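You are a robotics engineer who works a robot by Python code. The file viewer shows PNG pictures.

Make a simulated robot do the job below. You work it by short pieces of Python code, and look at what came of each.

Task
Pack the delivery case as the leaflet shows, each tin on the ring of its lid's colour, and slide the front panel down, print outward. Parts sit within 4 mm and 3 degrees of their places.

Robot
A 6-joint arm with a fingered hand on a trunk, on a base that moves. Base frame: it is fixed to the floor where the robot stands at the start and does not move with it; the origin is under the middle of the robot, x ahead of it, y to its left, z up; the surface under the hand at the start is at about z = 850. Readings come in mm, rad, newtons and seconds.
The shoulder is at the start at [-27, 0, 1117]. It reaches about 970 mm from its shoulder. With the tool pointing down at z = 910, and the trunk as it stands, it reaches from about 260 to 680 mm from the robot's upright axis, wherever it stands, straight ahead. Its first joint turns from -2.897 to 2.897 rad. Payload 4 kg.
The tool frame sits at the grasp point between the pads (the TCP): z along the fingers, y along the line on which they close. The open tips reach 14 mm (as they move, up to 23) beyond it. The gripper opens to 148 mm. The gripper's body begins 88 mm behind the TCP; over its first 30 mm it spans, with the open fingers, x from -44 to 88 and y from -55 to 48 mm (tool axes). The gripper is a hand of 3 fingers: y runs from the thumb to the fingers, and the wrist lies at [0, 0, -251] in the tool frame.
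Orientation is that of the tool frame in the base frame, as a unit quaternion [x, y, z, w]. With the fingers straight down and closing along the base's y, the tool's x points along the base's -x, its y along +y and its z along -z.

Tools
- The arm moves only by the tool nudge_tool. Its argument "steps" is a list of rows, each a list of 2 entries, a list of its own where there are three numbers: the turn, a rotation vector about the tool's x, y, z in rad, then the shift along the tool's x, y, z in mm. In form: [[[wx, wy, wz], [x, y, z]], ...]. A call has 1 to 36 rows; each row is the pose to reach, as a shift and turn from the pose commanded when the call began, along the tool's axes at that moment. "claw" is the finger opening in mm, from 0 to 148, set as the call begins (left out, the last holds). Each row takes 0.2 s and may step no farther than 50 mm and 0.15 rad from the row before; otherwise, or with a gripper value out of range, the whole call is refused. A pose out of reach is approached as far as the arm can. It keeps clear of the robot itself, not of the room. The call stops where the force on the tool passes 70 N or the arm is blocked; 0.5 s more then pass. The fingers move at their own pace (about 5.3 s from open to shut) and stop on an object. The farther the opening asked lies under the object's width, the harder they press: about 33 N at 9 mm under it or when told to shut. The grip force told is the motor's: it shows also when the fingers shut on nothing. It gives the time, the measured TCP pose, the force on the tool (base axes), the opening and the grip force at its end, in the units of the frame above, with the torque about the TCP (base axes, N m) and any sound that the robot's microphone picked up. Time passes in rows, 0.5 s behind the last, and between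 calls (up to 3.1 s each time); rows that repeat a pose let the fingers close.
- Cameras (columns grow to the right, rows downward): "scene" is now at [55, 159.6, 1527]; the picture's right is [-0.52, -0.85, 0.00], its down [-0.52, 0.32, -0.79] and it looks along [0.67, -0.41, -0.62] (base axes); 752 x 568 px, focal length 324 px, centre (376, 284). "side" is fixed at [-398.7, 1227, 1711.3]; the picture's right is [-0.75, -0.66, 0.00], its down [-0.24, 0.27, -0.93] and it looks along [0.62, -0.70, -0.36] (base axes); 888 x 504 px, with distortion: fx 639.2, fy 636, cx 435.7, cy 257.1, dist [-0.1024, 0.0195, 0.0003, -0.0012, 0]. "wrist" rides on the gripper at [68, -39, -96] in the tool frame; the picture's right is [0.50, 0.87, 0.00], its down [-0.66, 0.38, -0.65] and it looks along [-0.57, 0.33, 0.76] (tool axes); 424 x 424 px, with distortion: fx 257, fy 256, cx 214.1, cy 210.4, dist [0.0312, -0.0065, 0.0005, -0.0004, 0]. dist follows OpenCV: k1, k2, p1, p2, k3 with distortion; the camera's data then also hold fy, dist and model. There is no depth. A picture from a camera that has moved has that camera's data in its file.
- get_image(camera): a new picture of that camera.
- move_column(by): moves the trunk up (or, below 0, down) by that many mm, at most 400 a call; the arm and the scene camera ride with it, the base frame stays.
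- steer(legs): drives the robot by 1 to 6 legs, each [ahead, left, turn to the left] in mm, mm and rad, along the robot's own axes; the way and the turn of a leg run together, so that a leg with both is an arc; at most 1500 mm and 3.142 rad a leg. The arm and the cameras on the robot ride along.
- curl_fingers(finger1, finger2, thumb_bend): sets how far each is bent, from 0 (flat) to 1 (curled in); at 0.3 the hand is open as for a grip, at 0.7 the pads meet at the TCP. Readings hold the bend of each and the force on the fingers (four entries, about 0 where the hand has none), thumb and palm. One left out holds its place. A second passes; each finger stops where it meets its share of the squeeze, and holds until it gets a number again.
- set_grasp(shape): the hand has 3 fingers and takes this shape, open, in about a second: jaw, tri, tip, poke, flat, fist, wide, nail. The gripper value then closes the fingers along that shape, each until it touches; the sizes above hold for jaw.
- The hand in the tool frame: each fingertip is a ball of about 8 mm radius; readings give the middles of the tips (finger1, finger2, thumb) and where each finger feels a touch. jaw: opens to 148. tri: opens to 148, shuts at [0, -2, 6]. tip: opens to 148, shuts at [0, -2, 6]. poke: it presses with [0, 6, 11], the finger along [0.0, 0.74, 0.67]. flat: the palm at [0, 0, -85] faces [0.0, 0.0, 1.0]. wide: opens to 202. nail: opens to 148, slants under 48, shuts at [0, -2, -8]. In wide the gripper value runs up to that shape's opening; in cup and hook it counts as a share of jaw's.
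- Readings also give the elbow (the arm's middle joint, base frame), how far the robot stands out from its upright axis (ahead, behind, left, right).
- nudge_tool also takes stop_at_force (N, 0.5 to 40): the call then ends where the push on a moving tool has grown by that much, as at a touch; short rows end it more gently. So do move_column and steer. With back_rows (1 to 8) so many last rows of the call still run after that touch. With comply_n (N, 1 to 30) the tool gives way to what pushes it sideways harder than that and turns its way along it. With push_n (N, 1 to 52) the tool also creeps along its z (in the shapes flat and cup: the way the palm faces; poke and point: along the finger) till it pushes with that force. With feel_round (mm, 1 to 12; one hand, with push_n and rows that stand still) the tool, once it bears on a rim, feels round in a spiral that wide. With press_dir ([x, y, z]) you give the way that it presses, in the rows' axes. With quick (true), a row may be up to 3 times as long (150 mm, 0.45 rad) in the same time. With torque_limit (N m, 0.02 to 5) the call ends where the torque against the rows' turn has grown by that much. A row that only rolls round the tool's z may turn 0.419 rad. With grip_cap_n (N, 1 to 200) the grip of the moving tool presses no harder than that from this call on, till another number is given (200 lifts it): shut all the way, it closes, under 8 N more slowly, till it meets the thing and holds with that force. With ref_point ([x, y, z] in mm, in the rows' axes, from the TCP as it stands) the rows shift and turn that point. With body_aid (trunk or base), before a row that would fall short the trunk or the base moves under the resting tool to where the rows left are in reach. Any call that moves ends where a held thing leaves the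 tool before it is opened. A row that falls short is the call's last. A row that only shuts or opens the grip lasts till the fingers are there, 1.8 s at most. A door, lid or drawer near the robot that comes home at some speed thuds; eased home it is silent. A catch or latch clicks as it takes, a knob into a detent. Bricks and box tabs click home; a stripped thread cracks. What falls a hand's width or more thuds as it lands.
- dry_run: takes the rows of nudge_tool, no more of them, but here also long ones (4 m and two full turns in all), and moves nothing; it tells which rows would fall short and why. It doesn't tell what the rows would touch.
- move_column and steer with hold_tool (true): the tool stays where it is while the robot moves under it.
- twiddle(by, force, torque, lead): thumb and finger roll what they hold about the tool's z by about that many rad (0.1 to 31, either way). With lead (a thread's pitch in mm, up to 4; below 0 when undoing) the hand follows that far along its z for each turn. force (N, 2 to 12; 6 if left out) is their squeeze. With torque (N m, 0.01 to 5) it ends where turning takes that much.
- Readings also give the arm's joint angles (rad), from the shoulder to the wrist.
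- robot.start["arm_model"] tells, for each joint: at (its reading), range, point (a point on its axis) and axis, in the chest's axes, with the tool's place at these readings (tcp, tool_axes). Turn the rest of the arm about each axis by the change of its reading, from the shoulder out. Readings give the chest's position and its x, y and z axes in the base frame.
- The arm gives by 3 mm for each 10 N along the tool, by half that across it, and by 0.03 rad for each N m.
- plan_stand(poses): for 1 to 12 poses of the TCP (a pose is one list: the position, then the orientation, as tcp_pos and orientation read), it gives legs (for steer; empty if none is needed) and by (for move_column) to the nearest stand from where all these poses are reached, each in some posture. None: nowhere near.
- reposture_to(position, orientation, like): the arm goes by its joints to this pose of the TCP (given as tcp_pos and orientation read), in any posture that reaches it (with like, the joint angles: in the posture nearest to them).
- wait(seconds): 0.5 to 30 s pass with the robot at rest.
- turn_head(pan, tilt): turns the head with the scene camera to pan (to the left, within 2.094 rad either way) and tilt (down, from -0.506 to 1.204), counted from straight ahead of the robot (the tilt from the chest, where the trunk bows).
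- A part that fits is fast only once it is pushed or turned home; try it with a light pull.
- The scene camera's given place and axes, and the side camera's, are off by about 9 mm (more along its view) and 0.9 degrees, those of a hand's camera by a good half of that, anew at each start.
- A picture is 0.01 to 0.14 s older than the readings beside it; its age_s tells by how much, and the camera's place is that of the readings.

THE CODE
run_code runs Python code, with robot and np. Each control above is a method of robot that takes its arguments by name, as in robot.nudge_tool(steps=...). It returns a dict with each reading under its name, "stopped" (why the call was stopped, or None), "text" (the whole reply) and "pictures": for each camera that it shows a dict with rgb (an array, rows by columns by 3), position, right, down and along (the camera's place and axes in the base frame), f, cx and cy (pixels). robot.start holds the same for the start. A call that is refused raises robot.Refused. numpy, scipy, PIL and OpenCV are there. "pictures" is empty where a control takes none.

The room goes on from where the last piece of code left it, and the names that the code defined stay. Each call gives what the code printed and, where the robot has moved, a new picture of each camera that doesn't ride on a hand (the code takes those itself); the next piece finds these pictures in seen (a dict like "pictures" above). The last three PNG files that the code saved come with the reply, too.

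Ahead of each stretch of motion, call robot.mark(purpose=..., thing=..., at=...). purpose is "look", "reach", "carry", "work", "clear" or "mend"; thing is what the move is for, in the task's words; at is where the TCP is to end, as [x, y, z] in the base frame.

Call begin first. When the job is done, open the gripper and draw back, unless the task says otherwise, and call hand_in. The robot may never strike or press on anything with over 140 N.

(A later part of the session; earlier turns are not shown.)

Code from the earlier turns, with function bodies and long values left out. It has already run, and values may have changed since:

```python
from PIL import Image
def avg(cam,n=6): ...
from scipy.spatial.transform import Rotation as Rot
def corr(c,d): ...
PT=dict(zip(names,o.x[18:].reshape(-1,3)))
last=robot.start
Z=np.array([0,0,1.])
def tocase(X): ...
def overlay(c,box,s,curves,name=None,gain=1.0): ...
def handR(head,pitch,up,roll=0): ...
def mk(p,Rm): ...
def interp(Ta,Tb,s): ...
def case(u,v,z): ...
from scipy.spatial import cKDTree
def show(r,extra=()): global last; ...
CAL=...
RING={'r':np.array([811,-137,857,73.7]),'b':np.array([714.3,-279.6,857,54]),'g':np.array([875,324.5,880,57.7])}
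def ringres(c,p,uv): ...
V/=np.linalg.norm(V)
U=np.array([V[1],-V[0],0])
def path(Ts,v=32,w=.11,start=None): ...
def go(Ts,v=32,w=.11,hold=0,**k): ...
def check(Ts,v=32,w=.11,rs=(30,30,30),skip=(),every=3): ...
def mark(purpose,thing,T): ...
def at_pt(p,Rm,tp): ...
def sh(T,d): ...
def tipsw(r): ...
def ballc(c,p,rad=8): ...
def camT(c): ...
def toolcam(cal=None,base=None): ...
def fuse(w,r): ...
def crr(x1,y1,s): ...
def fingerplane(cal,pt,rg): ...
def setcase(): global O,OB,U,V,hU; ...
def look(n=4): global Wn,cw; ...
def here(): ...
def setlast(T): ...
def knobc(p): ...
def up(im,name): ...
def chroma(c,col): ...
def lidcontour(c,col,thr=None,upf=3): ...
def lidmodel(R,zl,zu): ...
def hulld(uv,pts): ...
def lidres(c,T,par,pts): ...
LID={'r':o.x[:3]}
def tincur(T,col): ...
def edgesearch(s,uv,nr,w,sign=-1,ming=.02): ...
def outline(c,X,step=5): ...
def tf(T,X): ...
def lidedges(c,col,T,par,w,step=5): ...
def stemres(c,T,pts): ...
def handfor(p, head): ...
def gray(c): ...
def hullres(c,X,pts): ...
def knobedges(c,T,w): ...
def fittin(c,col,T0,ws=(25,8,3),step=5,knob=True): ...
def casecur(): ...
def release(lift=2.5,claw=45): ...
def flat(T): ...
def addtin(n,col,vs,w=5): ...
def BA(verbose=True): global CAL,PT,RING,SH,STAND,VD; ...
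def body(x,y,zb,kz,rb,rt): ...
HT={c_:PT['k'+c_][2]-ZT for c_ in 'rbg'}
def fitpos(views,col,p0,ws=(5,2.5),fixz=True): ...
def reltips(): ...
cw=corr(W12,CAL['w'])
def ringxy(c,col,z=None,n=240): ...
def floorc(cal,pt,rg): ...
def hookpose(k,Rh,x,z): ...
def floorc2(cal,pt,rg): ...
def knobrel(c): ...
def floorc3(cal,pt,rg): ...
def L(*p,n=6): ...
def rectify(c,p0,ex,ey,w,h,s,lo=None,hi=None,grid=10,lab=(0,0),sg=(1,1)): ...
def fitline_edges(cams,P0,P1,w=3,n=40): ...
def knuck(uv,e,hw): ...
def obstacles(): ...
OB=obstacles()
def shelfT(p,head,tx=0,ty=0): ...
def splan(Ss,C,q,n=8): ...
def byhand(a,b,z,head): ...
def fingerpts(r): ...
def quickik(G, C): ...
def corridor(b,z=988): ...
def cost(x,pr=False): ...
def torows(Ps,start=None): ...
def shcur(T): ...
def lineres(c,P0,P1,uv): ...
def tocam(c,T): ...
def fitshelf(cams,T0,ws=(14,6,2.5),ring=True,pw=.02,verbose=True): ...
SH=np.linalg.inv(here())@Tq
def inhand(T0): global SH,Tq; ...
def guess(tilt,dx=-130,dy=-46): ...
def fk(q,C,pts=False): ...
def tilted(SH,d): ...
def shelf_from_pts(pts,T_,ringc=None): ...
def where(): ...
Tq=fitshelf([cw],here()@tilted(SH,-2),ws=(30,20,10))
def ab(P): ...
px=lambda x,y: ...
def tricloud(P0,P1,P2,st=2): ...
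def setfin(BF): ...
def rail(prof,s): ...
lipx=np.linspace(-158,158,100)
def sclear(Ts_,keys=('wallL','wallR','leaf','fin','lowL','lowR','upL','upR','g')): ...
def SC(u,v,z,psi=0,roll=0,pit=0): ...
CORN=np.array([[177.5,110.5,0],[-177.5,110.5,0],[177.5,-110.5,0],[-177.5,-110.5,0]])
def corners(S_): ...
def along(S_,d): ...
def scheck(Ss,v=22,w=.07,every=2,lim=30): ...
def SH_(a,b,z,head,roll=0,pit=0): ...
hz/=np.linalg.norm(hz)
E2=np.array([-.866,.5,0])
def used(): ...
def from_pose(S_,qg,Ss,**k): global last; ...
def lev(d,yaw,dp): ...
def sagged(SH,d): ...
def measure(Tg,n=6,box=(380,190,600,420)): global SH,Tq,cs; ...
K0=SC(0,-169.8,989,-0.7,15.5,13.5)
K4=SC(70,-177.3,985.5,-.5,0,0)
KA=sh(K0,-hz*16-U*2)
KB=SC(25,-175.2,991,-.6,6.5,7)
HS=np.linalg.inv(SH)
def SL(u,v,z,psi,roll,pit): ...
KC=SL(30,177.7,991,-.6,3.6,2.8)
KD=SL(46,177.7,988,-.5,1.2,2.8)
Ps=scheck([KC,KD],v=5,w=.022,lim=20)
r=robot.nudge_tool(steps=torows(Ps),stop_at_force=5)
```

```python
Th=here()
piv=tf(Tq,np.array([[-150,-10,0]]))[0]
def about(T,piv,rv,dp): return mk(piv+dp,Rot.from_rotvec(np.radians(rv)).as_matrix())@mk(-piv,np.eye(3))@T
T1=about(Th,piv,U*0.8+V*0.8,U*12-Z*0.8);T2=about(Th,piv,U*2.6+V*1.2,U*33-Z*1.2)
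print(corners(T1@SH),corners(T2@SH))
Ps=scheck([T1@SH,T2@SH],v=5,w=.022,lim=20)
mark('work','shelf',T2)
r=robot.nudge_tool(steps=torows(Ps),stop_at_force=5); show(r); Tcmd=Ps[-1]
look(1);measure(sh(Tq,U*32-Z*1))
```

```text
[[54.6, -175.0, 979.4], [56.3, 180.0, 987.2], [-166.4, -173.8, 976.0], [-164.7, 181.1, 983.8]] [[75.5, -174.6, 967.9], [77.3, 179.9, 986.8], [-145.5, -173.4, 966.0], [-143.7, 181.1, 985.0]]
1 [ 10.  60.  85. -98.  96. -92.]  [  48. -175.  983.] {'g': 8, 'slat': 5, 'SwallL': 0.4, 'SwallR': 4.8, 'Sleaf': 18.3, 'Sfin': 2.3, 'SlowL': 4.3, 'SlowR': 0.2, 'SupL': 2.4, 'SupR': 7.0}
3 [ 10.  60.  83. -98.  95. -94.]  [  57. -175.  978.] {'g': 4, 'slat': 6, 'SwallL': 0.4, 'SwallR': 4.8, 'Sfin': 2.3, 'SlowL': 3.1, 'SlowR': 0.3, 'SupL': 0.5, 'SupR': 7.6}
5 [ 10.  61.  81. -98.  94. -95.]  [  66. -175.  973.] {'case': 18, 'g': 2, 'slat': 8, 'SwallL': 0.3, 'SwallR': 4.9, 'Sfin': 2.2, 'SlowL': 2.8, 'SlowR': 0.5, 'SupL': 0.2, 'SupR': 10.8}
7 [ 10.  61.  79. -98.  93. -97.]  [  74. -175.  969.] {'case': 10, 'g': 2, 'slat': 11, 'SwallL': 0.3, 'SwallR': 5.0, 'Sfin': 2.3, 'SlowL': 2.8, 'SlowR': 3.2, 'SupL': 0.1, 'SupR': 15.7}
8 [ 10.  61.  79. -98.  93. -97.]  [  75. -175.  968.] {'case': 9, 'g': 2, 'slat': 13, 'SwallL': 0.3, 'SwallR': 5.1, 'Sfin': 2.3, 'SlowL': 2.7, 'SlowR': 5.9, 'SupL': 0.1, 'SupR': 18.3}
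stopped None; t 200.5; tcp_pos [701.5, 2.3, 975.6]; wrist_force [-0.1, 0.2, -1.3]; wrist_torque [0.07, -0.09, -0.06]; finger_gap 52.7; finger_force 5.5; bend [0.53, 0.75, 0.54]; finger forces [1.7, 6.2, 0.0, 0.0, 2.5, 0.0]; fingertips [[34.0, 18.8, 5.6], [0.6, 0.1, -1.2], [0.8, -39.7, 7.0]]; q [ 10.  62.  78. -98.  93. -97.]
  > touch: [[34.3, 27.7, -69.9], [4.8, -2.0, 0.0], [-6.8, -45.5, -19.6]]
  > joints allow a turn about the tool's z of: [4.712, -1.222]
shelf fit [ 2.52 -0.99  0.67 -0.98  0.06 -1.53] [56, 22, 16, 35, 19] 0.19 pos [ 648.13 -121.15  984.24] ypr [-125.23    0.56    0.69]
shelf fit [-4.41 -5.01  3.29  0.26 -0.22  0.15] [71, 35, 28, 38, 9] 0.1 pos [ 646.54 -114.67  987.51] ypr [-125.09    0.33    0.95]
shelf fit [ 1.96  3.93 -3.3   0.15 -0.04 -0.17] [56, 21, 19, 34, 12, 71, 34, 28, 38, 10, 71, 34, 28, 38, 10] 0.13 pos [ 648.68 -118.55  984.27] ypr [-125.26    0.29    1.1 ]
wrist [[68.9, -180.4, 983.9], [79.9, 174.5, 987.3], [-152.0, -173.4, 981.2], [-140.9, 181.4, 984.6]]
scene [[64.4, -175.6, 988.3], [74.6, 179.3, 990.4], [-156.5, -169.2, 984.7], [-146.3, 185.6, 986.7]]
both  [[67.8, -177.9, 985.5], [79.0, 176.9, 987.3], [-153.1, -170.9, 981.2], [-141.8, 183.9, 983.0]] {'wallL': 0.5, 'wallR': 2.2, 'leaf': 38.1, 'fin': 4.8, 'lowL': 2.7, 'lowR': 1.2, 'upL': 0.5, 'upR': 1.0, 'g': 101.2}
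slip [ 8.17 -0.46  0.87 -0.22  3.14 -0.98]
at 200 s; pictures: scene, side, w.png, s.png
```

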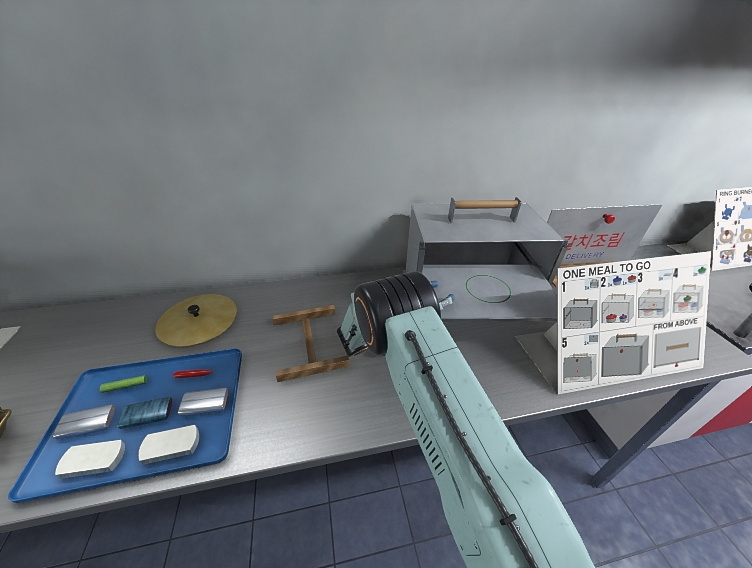

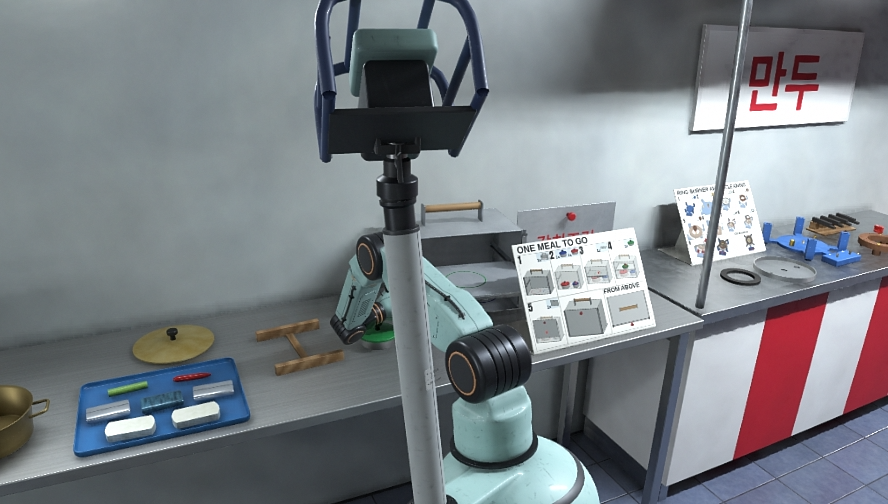

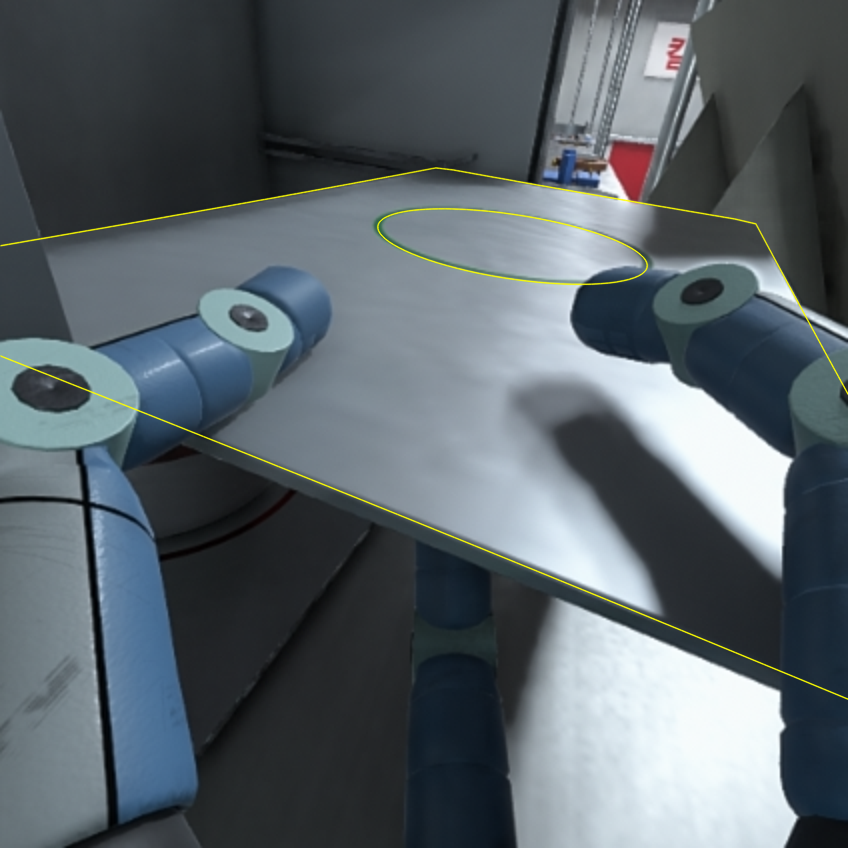

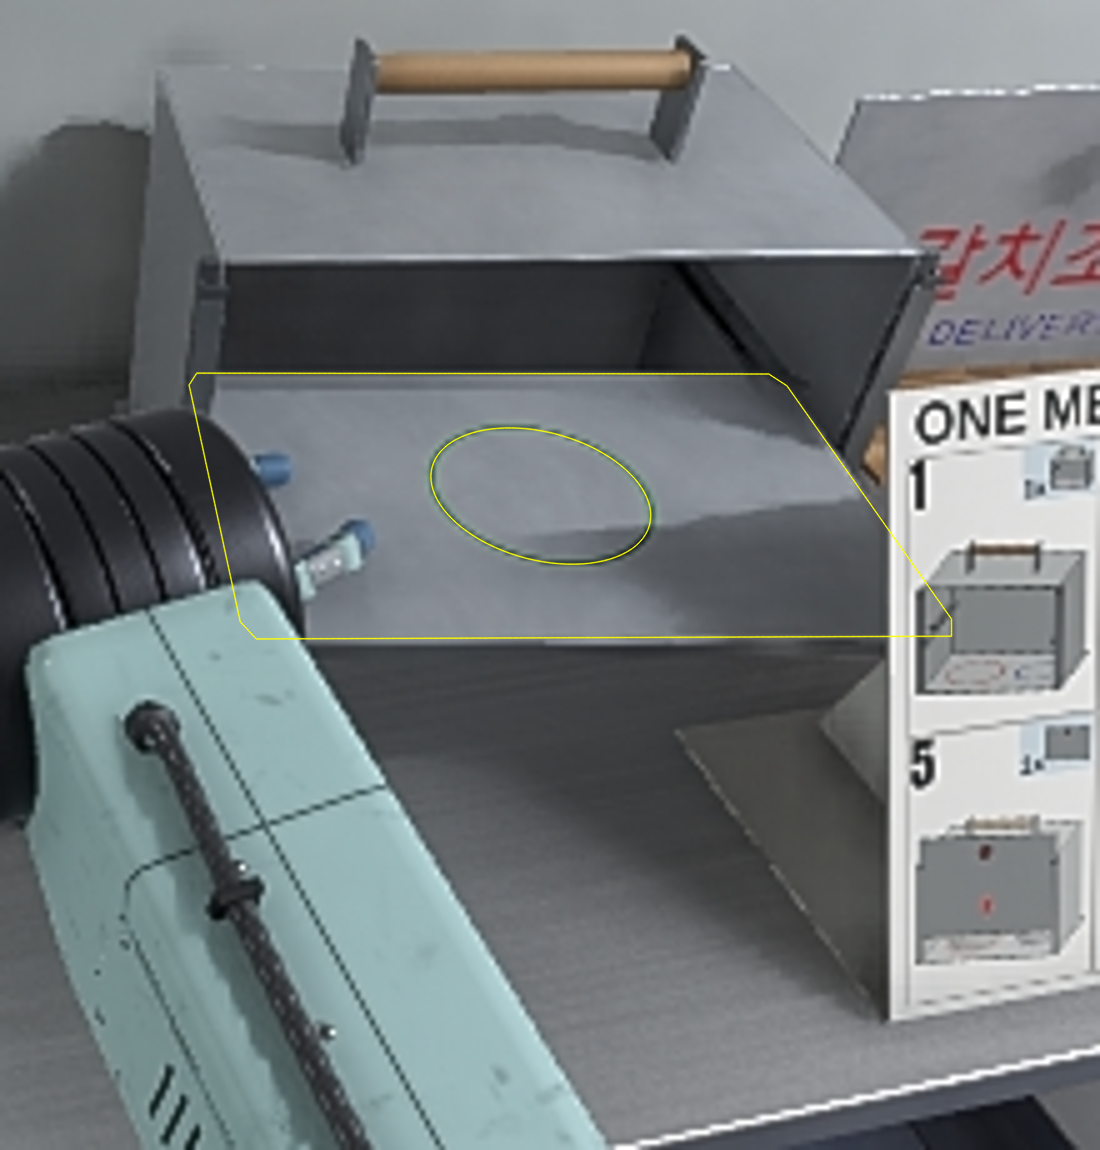

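```python
Th=here()
T1=sh(Th,Z*4+V*2)
mark('clear','shelf',T1)
r=robot.nudge_tool(steps=torows([interp(Th,T1,s) for s in (.05,.15,.4,.7,1)]),claw=62); show(r)
look(1);measure(about(Tq,case(22,0,982),-V*2.3,-Z*1.5))
```

```text
stopped None; t 202.7; tcp_pos [703.2, 4.4, 979.7]; wrist_force [0.1, 0.0, 0.2]; wrist_torque [-0.02, -0.01, -0.04]; finger_gap 61.4; finger_force 0.0; bend [0.53, 0.53, 0.53]; finger forces [0.0, 0.0, 0.1, 0.1, 0.0, 0.0]; fingertips [[33.8, 20.5, 5.8], [-34.2, 19.8, 6.6], [-0.5, -39.8, 5.3]]; q [ 10.  61.  79. -97.  93. -97.]
  > joints allow a turn about the tool's z of: [4.712, -1.222]
shelf fit [ 3.96  2.26  0.93 -0.8  -0.43 -0.46] [51, 14, 25, 34, 9] 0.09 pos [ 648.15 -123.03  981.43] ypr [-125.72   -0.04    2.61]
shelf fit [-4.25 -3.41  2.11  0.09  0.09  0.29] [72, 34, 27, 38, 10] 0.09 pos [ 647.79 -117.53  983.39] ypr [-125.43    0.03    2.7 ]
shelf fit [ 0.69  1.51 -1.21 -0.03  0.01  0.14] [50, 16, 22, 33, 14, 72, 34, 31, 38, 11, 72, 34, 31, 38, 11] 0.13 pos [ 648.66 -119.    982.25] ypr [-125.29    0.04    2.67]
wrist [[68.2, -182.8, 986.6], [82.4, 171.9, 986.3], [-152.4, -174.0, 976.5], [-138.2, 180.7, 976.3]]
scene [[65.8, -177.9, 988.5], [78.1, 176.9, 988.7], [-154.8, -170.2, 978.1], [-142.5, 184.6, 978.3]]
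both  [[67.8, -178.4, 987.3], [79.3, 176.4, 987.5], [-152.8, -171.2, 977.0], [-141.4, 183.6, 977.2]] {'wallL': 0.5, 'wallR': 1.7, 'leaf': 40.3, 'fin': 4.3, 'lowL': 1.5, 'lowR': 1.7, 'upL': 0.4, 'upR': 0.4, 'g': 97.0}
slip [-5.25  2.75  0.83  0.29  0.97  1.26]
at 203 s; pictures: scene, side, w.png, s.png
```

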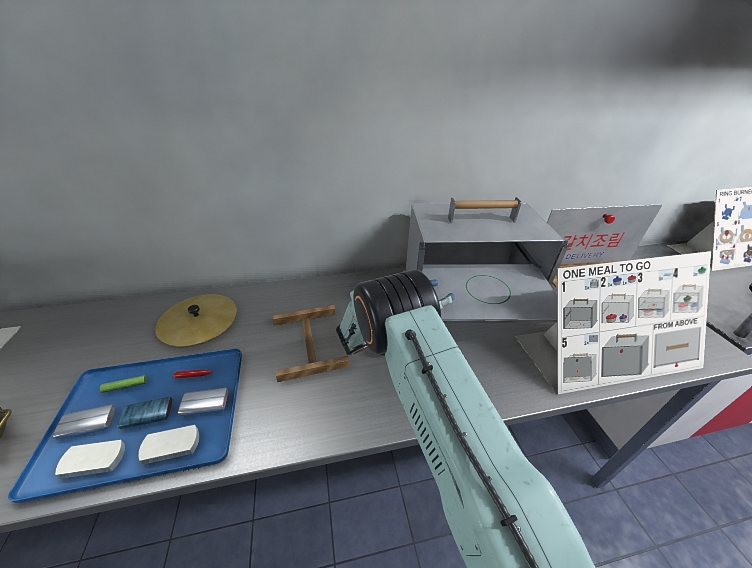

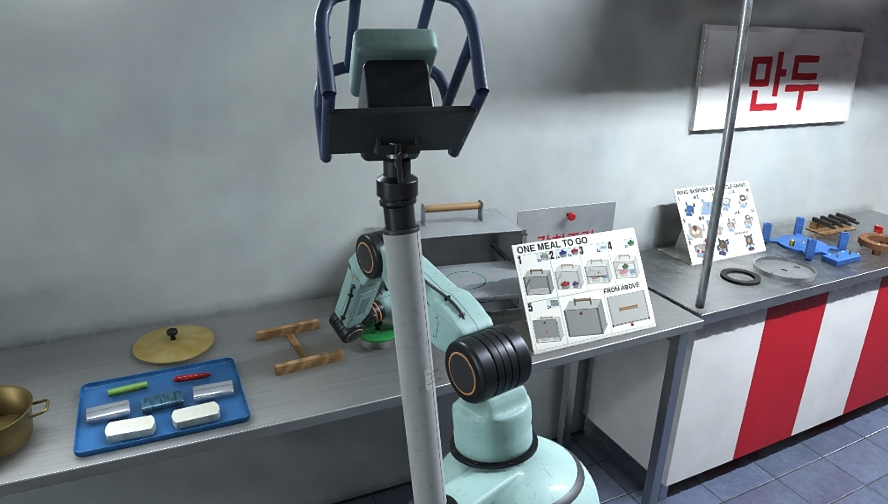

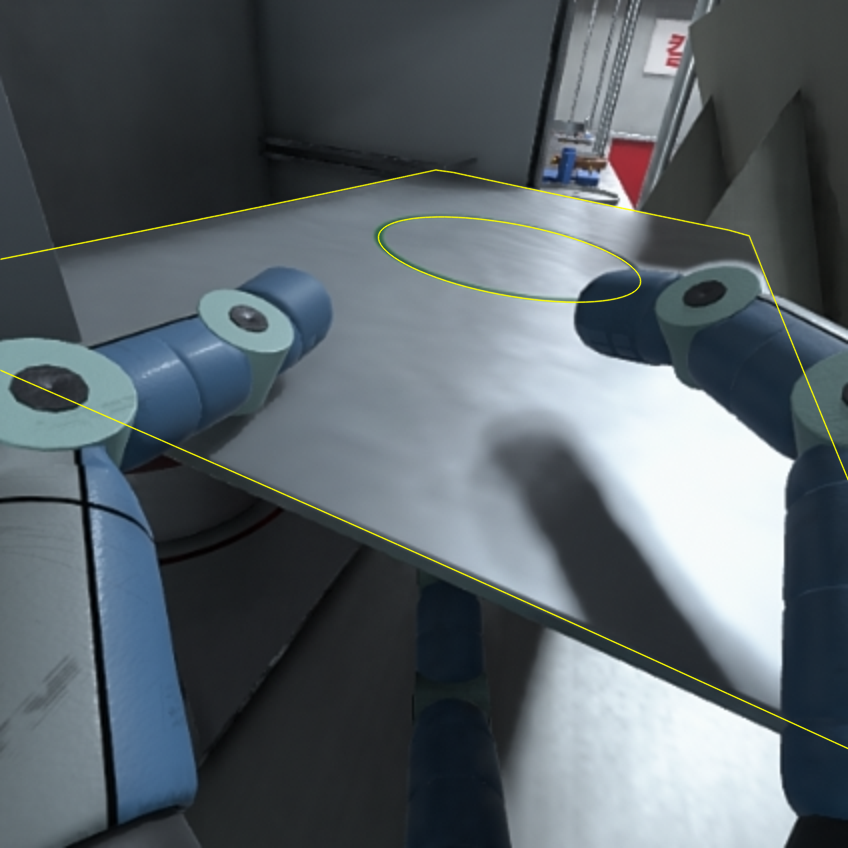

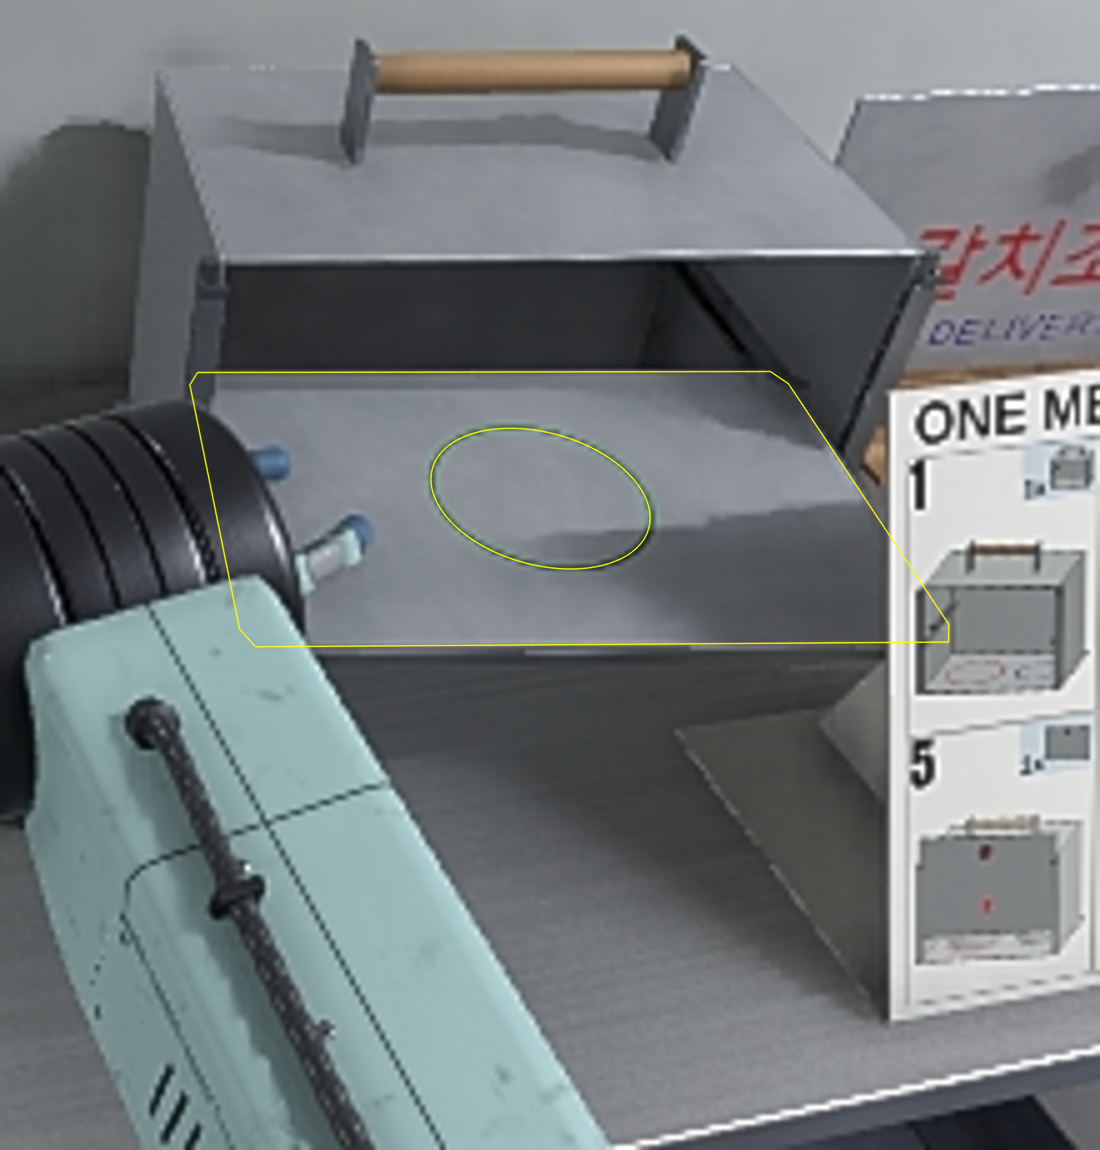

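```python
def setshelf(T_):
    g=np.array([(x_,y_,z_) for x_ in np.linspace(-177.5,177.5,119) for y_ in np.linspace(-110.5,110.5,74) for z_ in(0,-3)])
    OB['shelf']=cKDTree(tf(T_,np.vstack([g,np.c_[lipx,np.full(100,-110.5),np.full(100,-12)],np.c_[lipx,np.full(100,-110.5),np.full(100,-7)]])))
setshelf(Tq); Th=here(); print(tocase(Th[:3,3]),np.degrees(np.arctan2(Th[1,2],Th[0,2])),np.degrees(np.arcsin(-Th[2,2])))
SK=('wallL','wallR','lowL','lowR','upL','upR')
thb=np.array([-.5,-39.8,5.3])
def bytip(p,R,t=thb): return mk(p-R@t,R)
RP=handR(-66,8,-E2)
W1=mk(case(-115,143,982),handR(-99,-3,-E2));W2=mk(case(-192,122,978),handR(-88,3,-E2))
W3=bytip(case(-185,10,972),RP);W4=bytip(case(-160,-10,971),RP)
W5=bytip(case(-96,-10,976),RP);W6=bytip(case(-1,-10,977.3),handR(-65,8,-E2))
check([W1,W2,W3,W4,W5,W6],v=22,w=.07,rs=(39.5,39.5,39.5),skip=SK,every=2)
```

```text
[[-59.01 134.87 979.66]] -100.38842256047818 -8.083908908909073
1 [  9.  57.  85. -95.  92. -92.] err 0.0 min5 92 step 4  {'case': 20, 'g': 12, 'slat': 21, 'shelf': 7, 'tab': 44}
2 [  7.  51.  98. -94.  90. -83.] err 0.0 min5 90 step 6  {'case': 53, 'g': 32, 'slat': 40, 'shelf': 11, 'tab': 58}
3 [  6.  45. 113. -97.  86. -73.] err 0.0 min5 86 step 8  {'shelf': 13}
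4 [   8.   41.  125. -107.   83.  -65.] err 0.0 min5 83 step 6  {'shelf': 13, 'tab': 59}
5 [  16.   40.  134. -125.   83.  -58.] err 0.0 min5 83 step 9  {'shelf': 19, 'tab': 53}
6 [  29.   41.  139. -145.   86.  -53.] err 0.0 min5 84 step 10  {'shelf': 24, 'tab': 45}
7 [  39.   42.  140. -159.   88.  -52.] err 0.0 min5 87 step 7  {'leaf': 48, 'shelf': 27, 'tab': 40}
8 [  41.   43.  133. -161.   82.  -54.] err 0.0 min5 82 step 3  {'leaf': 29, 'shelf': -5, 'tab': 39}
9 [  40.   43.  126. -159.   76.  -57.] err 0.0 min5 76 step 4  {'leaf': 32, 'shelf': -8, 'tab': 41}
10 [  39.   44.  119. -158.   70.  -59.] err 0.0 min5 70 step 4  {'leaf': 42, 'shelf': -8, 'tab': 44}
11 [  39.   46.  111. -157.   65.  -62.] err 0.0 min5 65 step 4  {'shelf': -36, 'tab': 45}
12 [  38.   48.  106. -156.   62.  -63.] err 0.0 min5 62 step 2  {'shelf': -36, 'tab': 45}
24 every row is in reach
fingertips at the last pose, as now bent (base frame): [[609.0, -179.0, 977.0], [636.0, -157.0, 918.0], [672.0, -150.0, 977.0]]
at 203 s; pictures: scene, side
```

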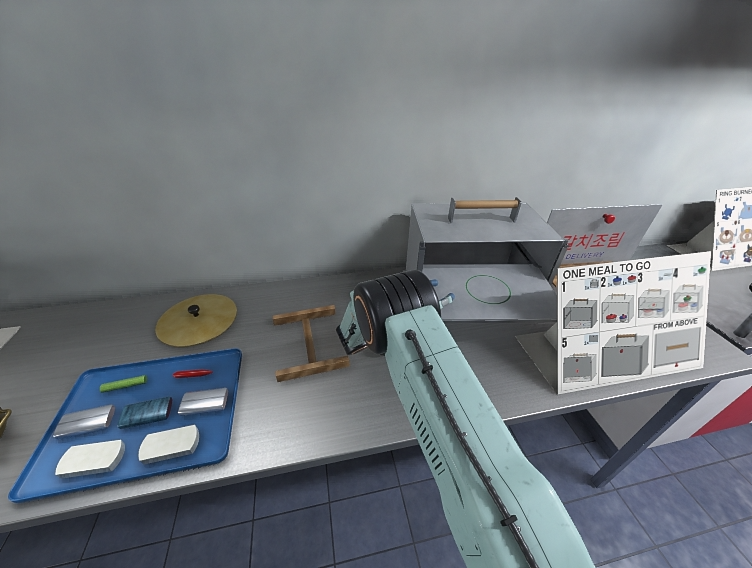

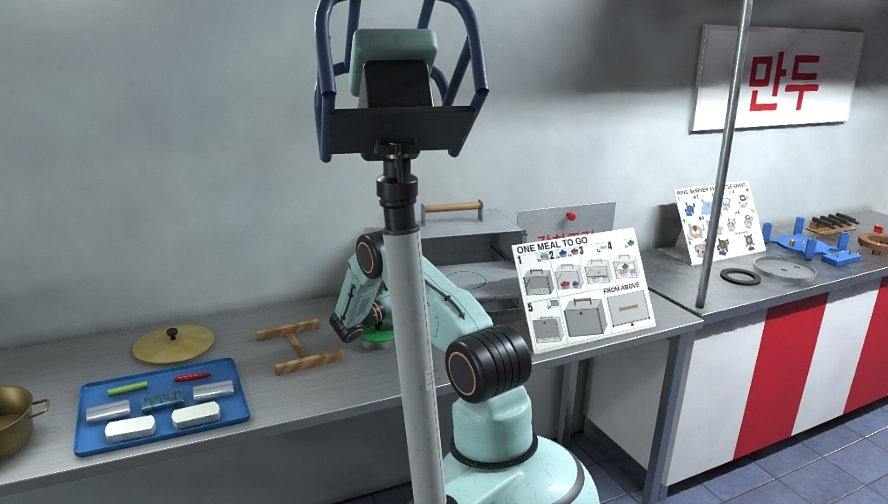

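```python
RP=handR(-68,8,-E2)
W3=bytip(case(-180,12,972),handR(-70,8,-E2));W4=bytip(case(-162,-8,971),RP)
mark('reach','shelf',W4)
r=go([W1,W2,W3,W4],v=22,w=.07)
look(); setlast(here()); print(tocase(tipsw(last)))
cs=corr(avg('scene',4),CAL['s']); Tq2=fitshelf([cw,cs,cs],Tq,ws=(5,3,2.5)); print(corners(Tq2))
overlay(cw,(0,0,424,424),2,shcur(Tq2)+[tf(Tq2,np.c_[lipx,np.full(100,-110.5),np.full(100,-12)])],'w.png',1.2);
```

```text
stopped None; t 206.4; tcp_pos [503.8, -63.4, 951.8]; wrist_force [0.1, -0.5, 0.8]; wrist_torque [0.02, 0.02, 0.01]; finger_gap 61.4; finger_force 0.0; bend [0.53, 0.53, 0.53]; finger forces [0.0, 0.0, 0.1, 0.0, 0.0, 0.0]; fingertips [[33.8, 20.5, 5.8], [-34.2, 19.8, 6.6], [-0.5, -39.8, 5.3]]; q [  40.   43.  135. -157.   83.  -54.]
  > joints allow a turn about the tool's z of: [3.84, -1.92]
rows 16 err mm [ 0.63  1.06 -0.66] deg [-0.04  0.08  0.18]
[[-200.51  -64.74  970.29]
 [-187.03  -32.19  912.12]
 [-161.66   -7.26  970.64]]
shelf fit [ 0.07 -0.33  0.45 -0.1   0.07 -0.13] [45, 17, 15, 40, 21, 10, 23, 35, 40, 21, 10, 23, 35] 0.15 pos [ 648.33 -118.86  982.68] ypr [-125.42    0.12    2.56]
[[67.1, -178.7, 987.2], [79.3, 176.1, 988.0], [-153.6, -171.0, 977.4], [-141.3, 183.7, 978.1]]
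at 206 s; pictures: scene, side, w.png
```

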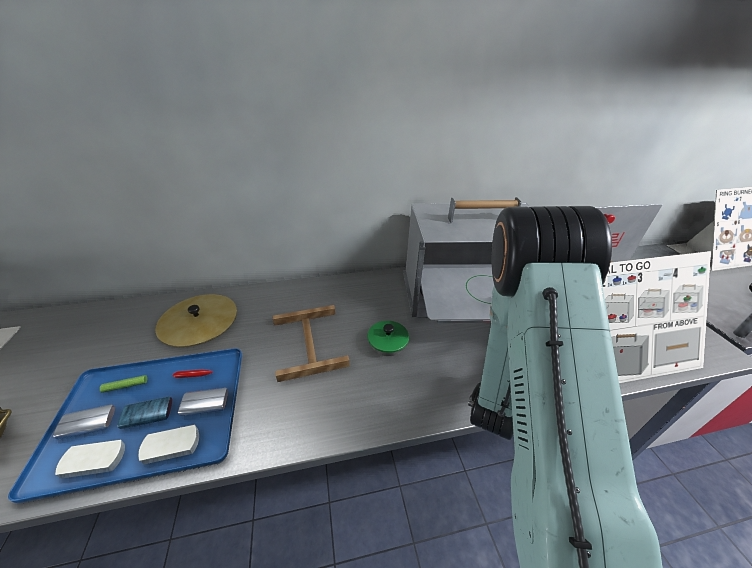

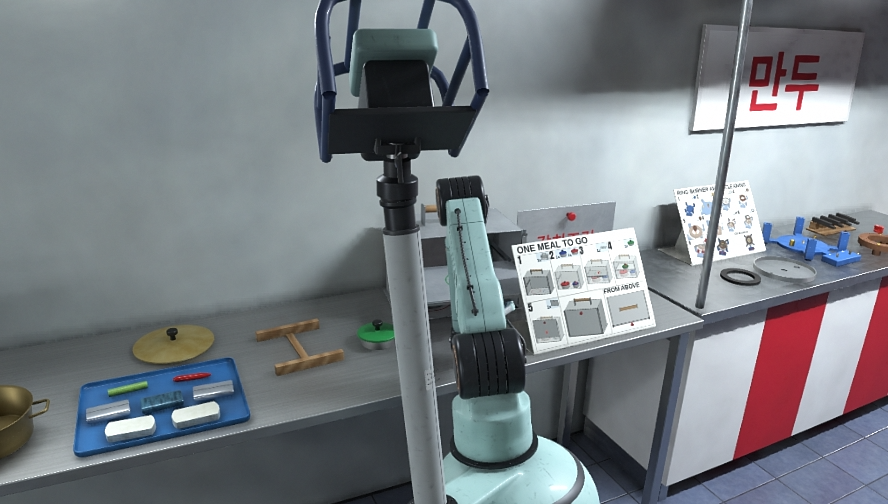

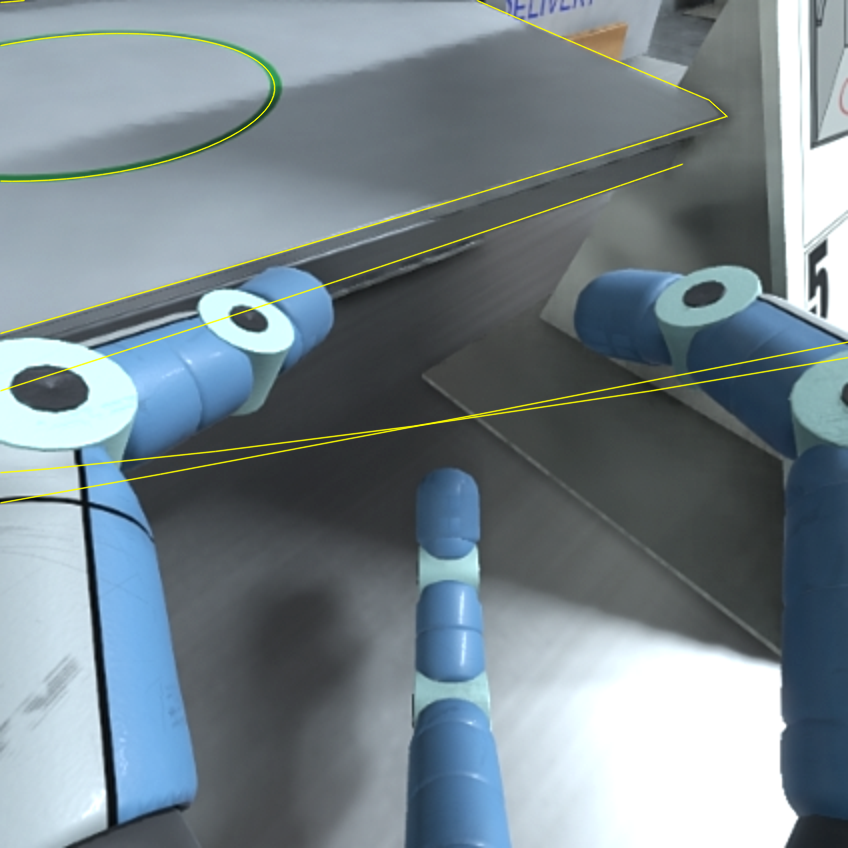

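```python
R6_=handR(-66,8,-E2)
Wp=[bytip(case(-128,-10,973),RP),bytip(case(-92,-10,976),RP),bytip(case(-10,-10,977.3),R6_)]
mark('work','shelf',bytip(case(-1,-10,977.3),R6_))
r=go(Wp,v=10,w=.05,stop_at_force=6)
look(); setlast(here()); print(tocase(tipsw(last)))
ub=tocase(tipsw(last))[2][0]+7.5+221
cs=corr(avg('scene',4),CAL['s']); Tq=fitshelf([cw,cs],SC(ub,-177.5,984),ws=(10,5,3,2.5)); print(corners(Tq))
overlay(cw,(0,0,424,424),2,shcur(Tq)[1:]+casecur(),'w.png',1.2);
```

```text
stopped stopped in row 4: the force on the tool changed by as much as was asked; the commanded pose now lies on the row's line, as far along as the tool got; t 208.0; tcp_pos [514.3, -73.1, 952.7]; wrist_force [0.1, 0.0, -0.9]; wrist_torque [0.02, -0.01, 0.02]; finger_gap 61.5; finger_force 0.0; bend [0.53, 0.53, 0.53]; finger forces [0.0, 0.0, 0.0, 0.0, 0.0, 0.0]; fingertips [[33.8, 20.5, 5.8], [-34.2, 19.8, 6.6], [-0.5, -39.8, 5.3]]; q [  40.   43.  132. -157.   81.  -55.]
  > joints allow a turn about the tool's z of: [3.84, -1.92]
  > stopped in row 4: the force on the tool changed by as much as was asked; the commanded pose now lies on the row's line, as far along as the tool got
rows 18 err mm [-114.82   78.03   -6.06] deg [-0.08  0.09 -1.73]
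[[-186.76  -66.71  970.84]
 [-173.3   -34.14  912.67]
 [-147.93   -9.22  971.19]]
shelf fit [-0.8   3.77 -0.52  2.27  0.11 -0.57] [46, 18, 15, 40, 23, 12, 24, 37] 0.16 pos [ 656.54 -126.35  983.48] ypr [-124.02    0.12    2.27]
[[82.5, -177.8, 987.5], [86.0, 177.2, 988.2], [-138.3, -175.6, 978.7], [-134.8, 179.4, 979.5]]
at 208 s; pictures: scene, side, w.png
```

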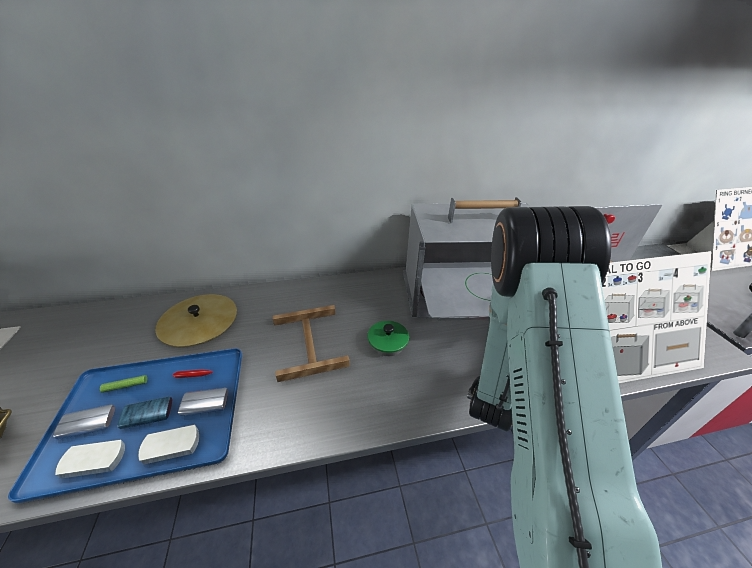

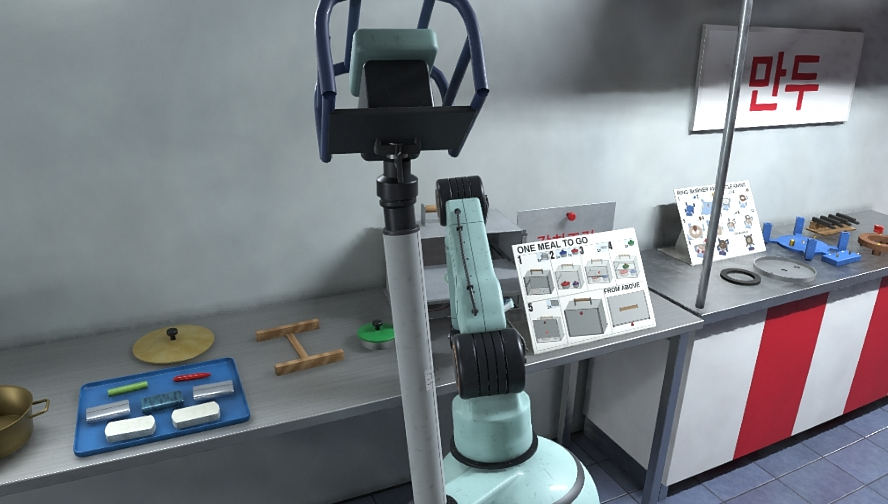

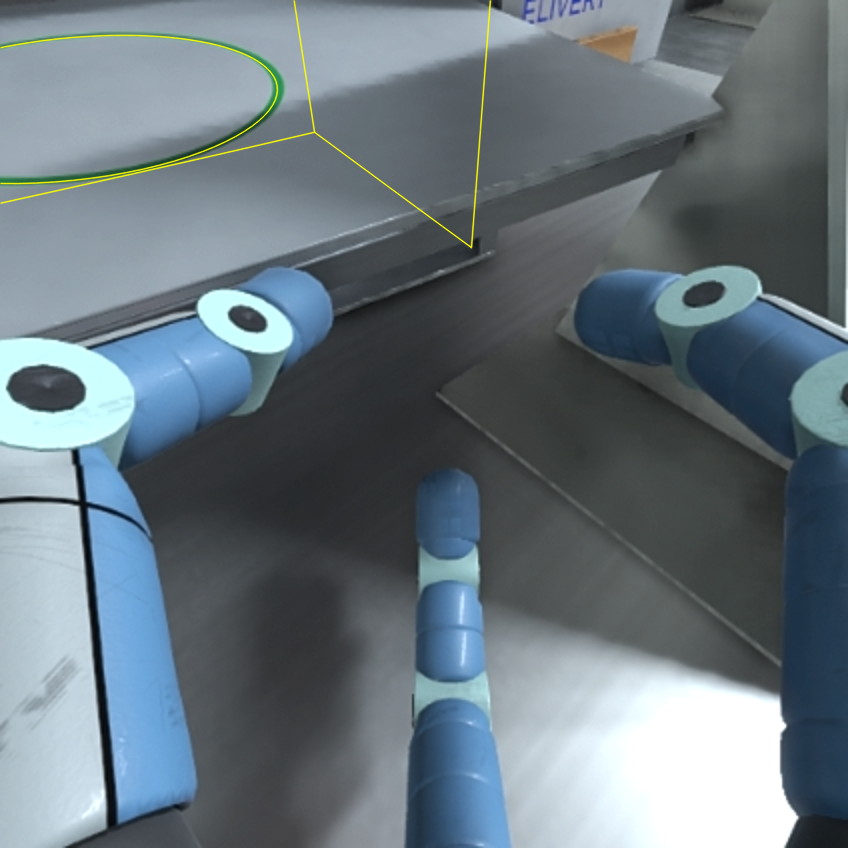

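```python
Wp=[bytip(case(-128,-8,974),RP),bytip(case(-92,-6,976.5),RP),bytip(case(-12,-5,977.8),R6_)]
r=go(Wp,v=8,w=.05,stop_at_force=11)
look(); setlast(here()); print(tocase(tipsw(last)))
ub=tocase(tipsw(last))[2][0]+7.5+221
cs=corr(avg('scene',4),CAL['s']); Tq=fitshelf([cw],SC(ub,-177.5,984),ws=(10,5,3,2.5)); print(corners(Tq))
overlay(cw,(0,0,424,424),2,shcur(Tq)[1:]+casecur(),'w.png',1.2);
```

```text
stopped None; t 214.1; tcp_pos [629.8, -146.6, 960.0]; wrist_force [-0.6, 0.6, 0.6]; wrist_torque [-0.02, -0.01, 0.0]; finger_gap 60.3; finger_force 0.1; bend [0.53, 0.53, 0.54]; finger forces [0.0, 0.0, 0.0, 0.0, 0.3, 0.0]; fingertips [[33.8, 20.5, 5.8], [-34.2, 19.8, 6.6], [0.3, -39.3, 6.4]]; q [  37.   47.  108. -154.   63.  -64.]
  > touch: [-, -, [-4.0, -43.3, 15.1]]
  > joints allow a turn about the tool's z of: [4.014, -1.745]
rows 20 err mm [-0.41 -0.75  0.74] deg [ 0.59 -0.04 -0.18]
[[-48.79 -64.89 977.39]
 [-36.54 -31.41 919.48]
 [-11.06  -7.67 978.39]]
shelf fit [-2.59 -4.53  4.36 -0.27  0.84  1.07] [28, 19, 11, 11, 1] 0.15 pos [ 764.81 -195.72  988.36] ypr [-122.38    0.84   -0.26]
[[216.2, -172.8, 985.3], [209.6, 182.1, 990.5], [-4.8, -176.9, 986.3], [-11.4, 178.0, 991.5]]
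at 214 s; pictures: scene, side, w.png
```

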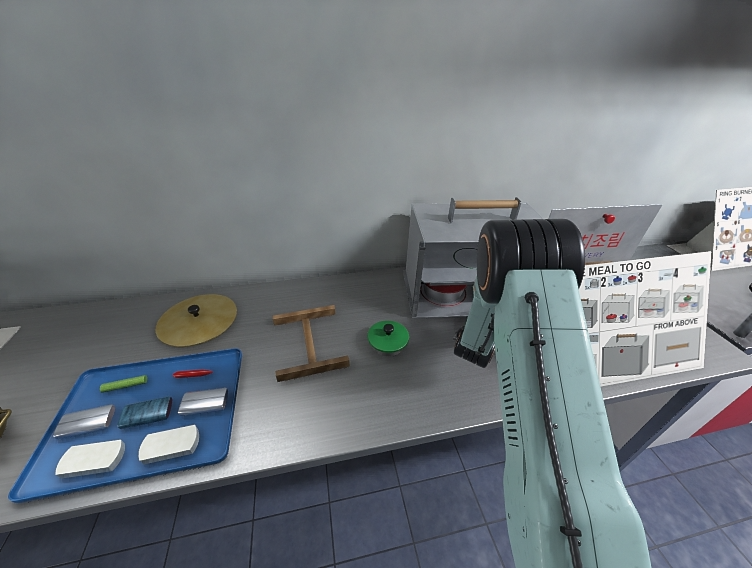

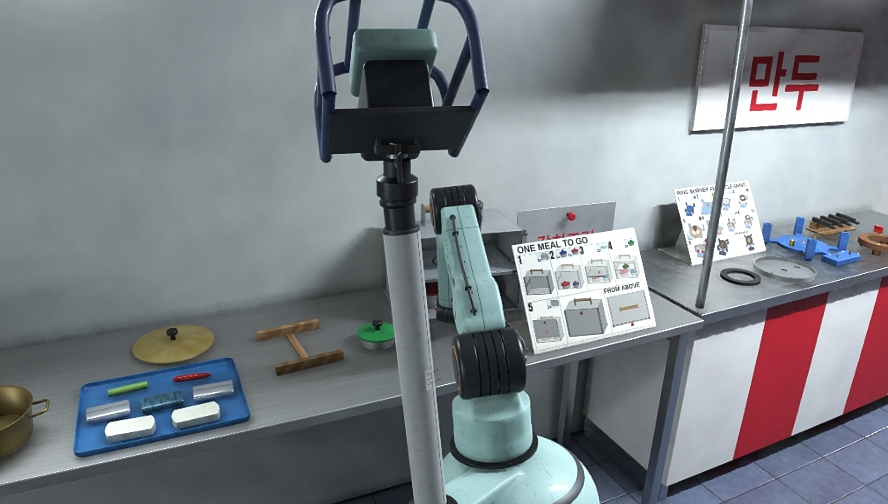

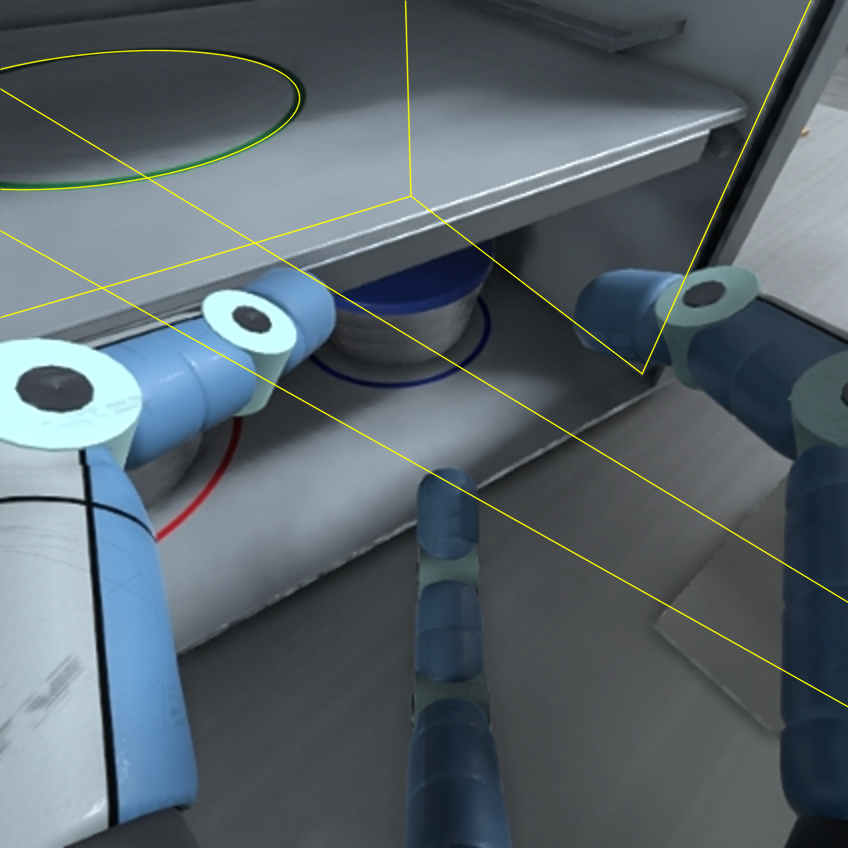

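```python
Th=here()
r=robot.nudge_tool(steps=torows([sh(Th,U*d) for d in (2.5,5,7,9,10.5,12,13.5,15,16.5,18)]),stop_at_force=3.5); show(r)
look(); setlast(here()); print(tocase(tipsw(last)))
overlay(cw,(0,0,424,424),2,casecur()[1:2],'w.png',1.3);
```

```text
stopped stopped in row 8: the force on the tool changed by as much as was asked; the commanded pose now lies on the row's line, as far along as the tool got; t 216.2; tcp_pos [639.2, -151.6, 960.4]; wrist_force [-2.1, 0.9, -0.2]; wrist_torque [-0.02, -0.01, 0.04]; finger_gap 62.0; finger_force 0.1; bend [0.53, 0.53, 0.53]; finger forces [0.0, 0.1, 0.0, 0.1, 1.8, 0.0]; fingertips [[33.8, 20.5, 5.8], [-34.2, 19.8, 6.6], [-0.3, -38.3, 6.5]]; q [  37.   47.  106. -153.   61.  -65.]
  > touch: [-, -, [-5.1, -41.9, 14.9]]
  > joints allow a turn about the tool's z of: [4.014, -1.745]
  > stopped in row 8: the force on the tool changed by as much as was asked; the commanded pose now lies on the row's line, as far along as the tool got
[[-38.13 -64.03 978.07]
 [-25.85 -30.5  920.19]
 [ -0.82  -7.21 978.12]]
at 216 s; pictures: scene, side, w.png
```

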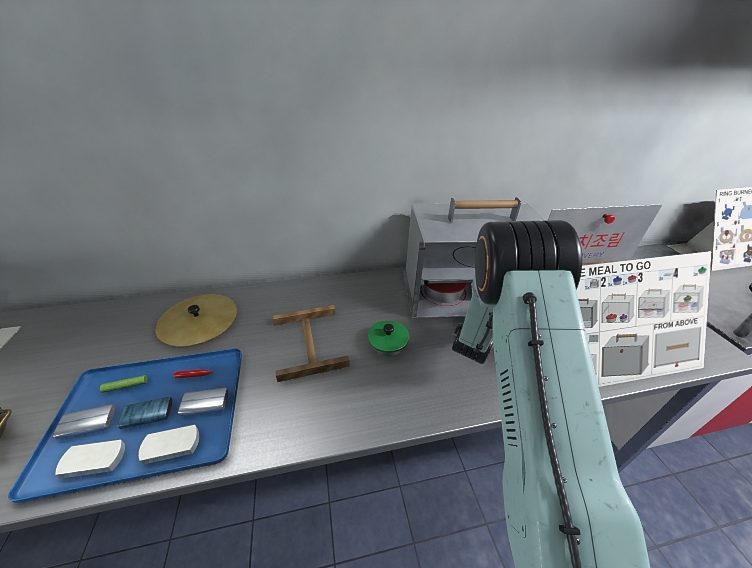

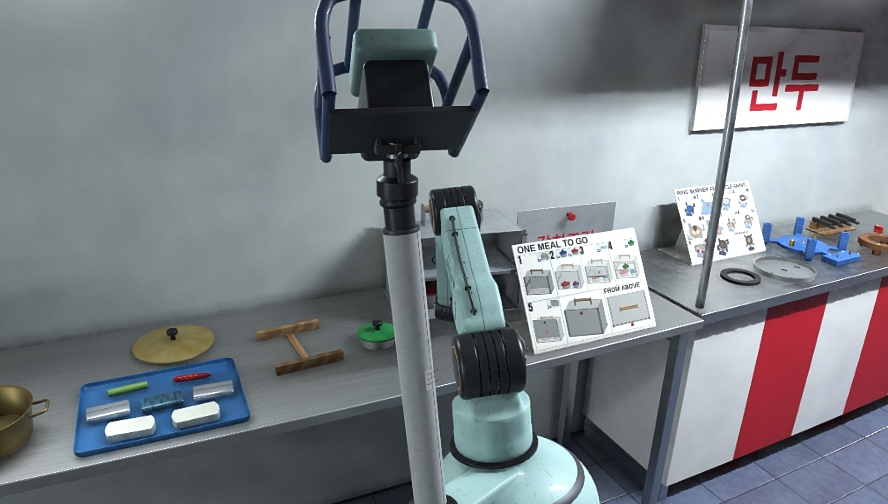

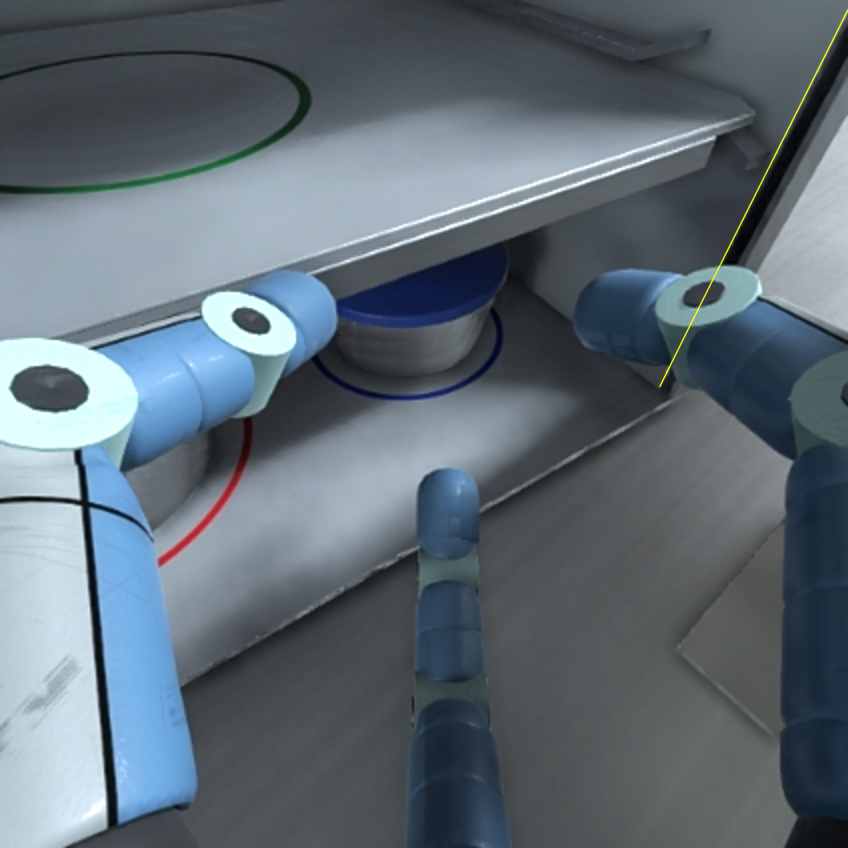

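```python
print(LID,HT,RING,PT['kg'])
cs=corr(avg('scene',8),CAL['s']); cd=corr(avg('side',8),CAL['d'])
Tg=mk(PT['kg'],np.eye(3))
Image.fromarray(np.hstack([overlay(cs,(358,308,418,368),10,tincur(Tg,'g'),None,1.3),overlay(cd,(346,304,406,364),10,tincur(Tg,'g'),None,1.3)])).save('s.png')
```

```text
{'r': array([ 71.51, -35.55, -29.2 ]), 'b': array([ 51.71, -35.55, -29.2 ]), 'g': array([ 55.74, -35.55, -29.2 ])} {'r': np.float64(83.63931656155148), 'b': np.float64(77.25637649363364), 'g': np.float64(63.10371979697936)} {'r': array([ 810.8 , -140.03,  859.02,   72.79]), 'b': array([ 716.21, -280.82,  858.91,   53.53]), 'g': array([876.52, 319.35, 880.44,  57.47])} [743.94 143.99 915.65]
at 216 s; pictures: s.png
```

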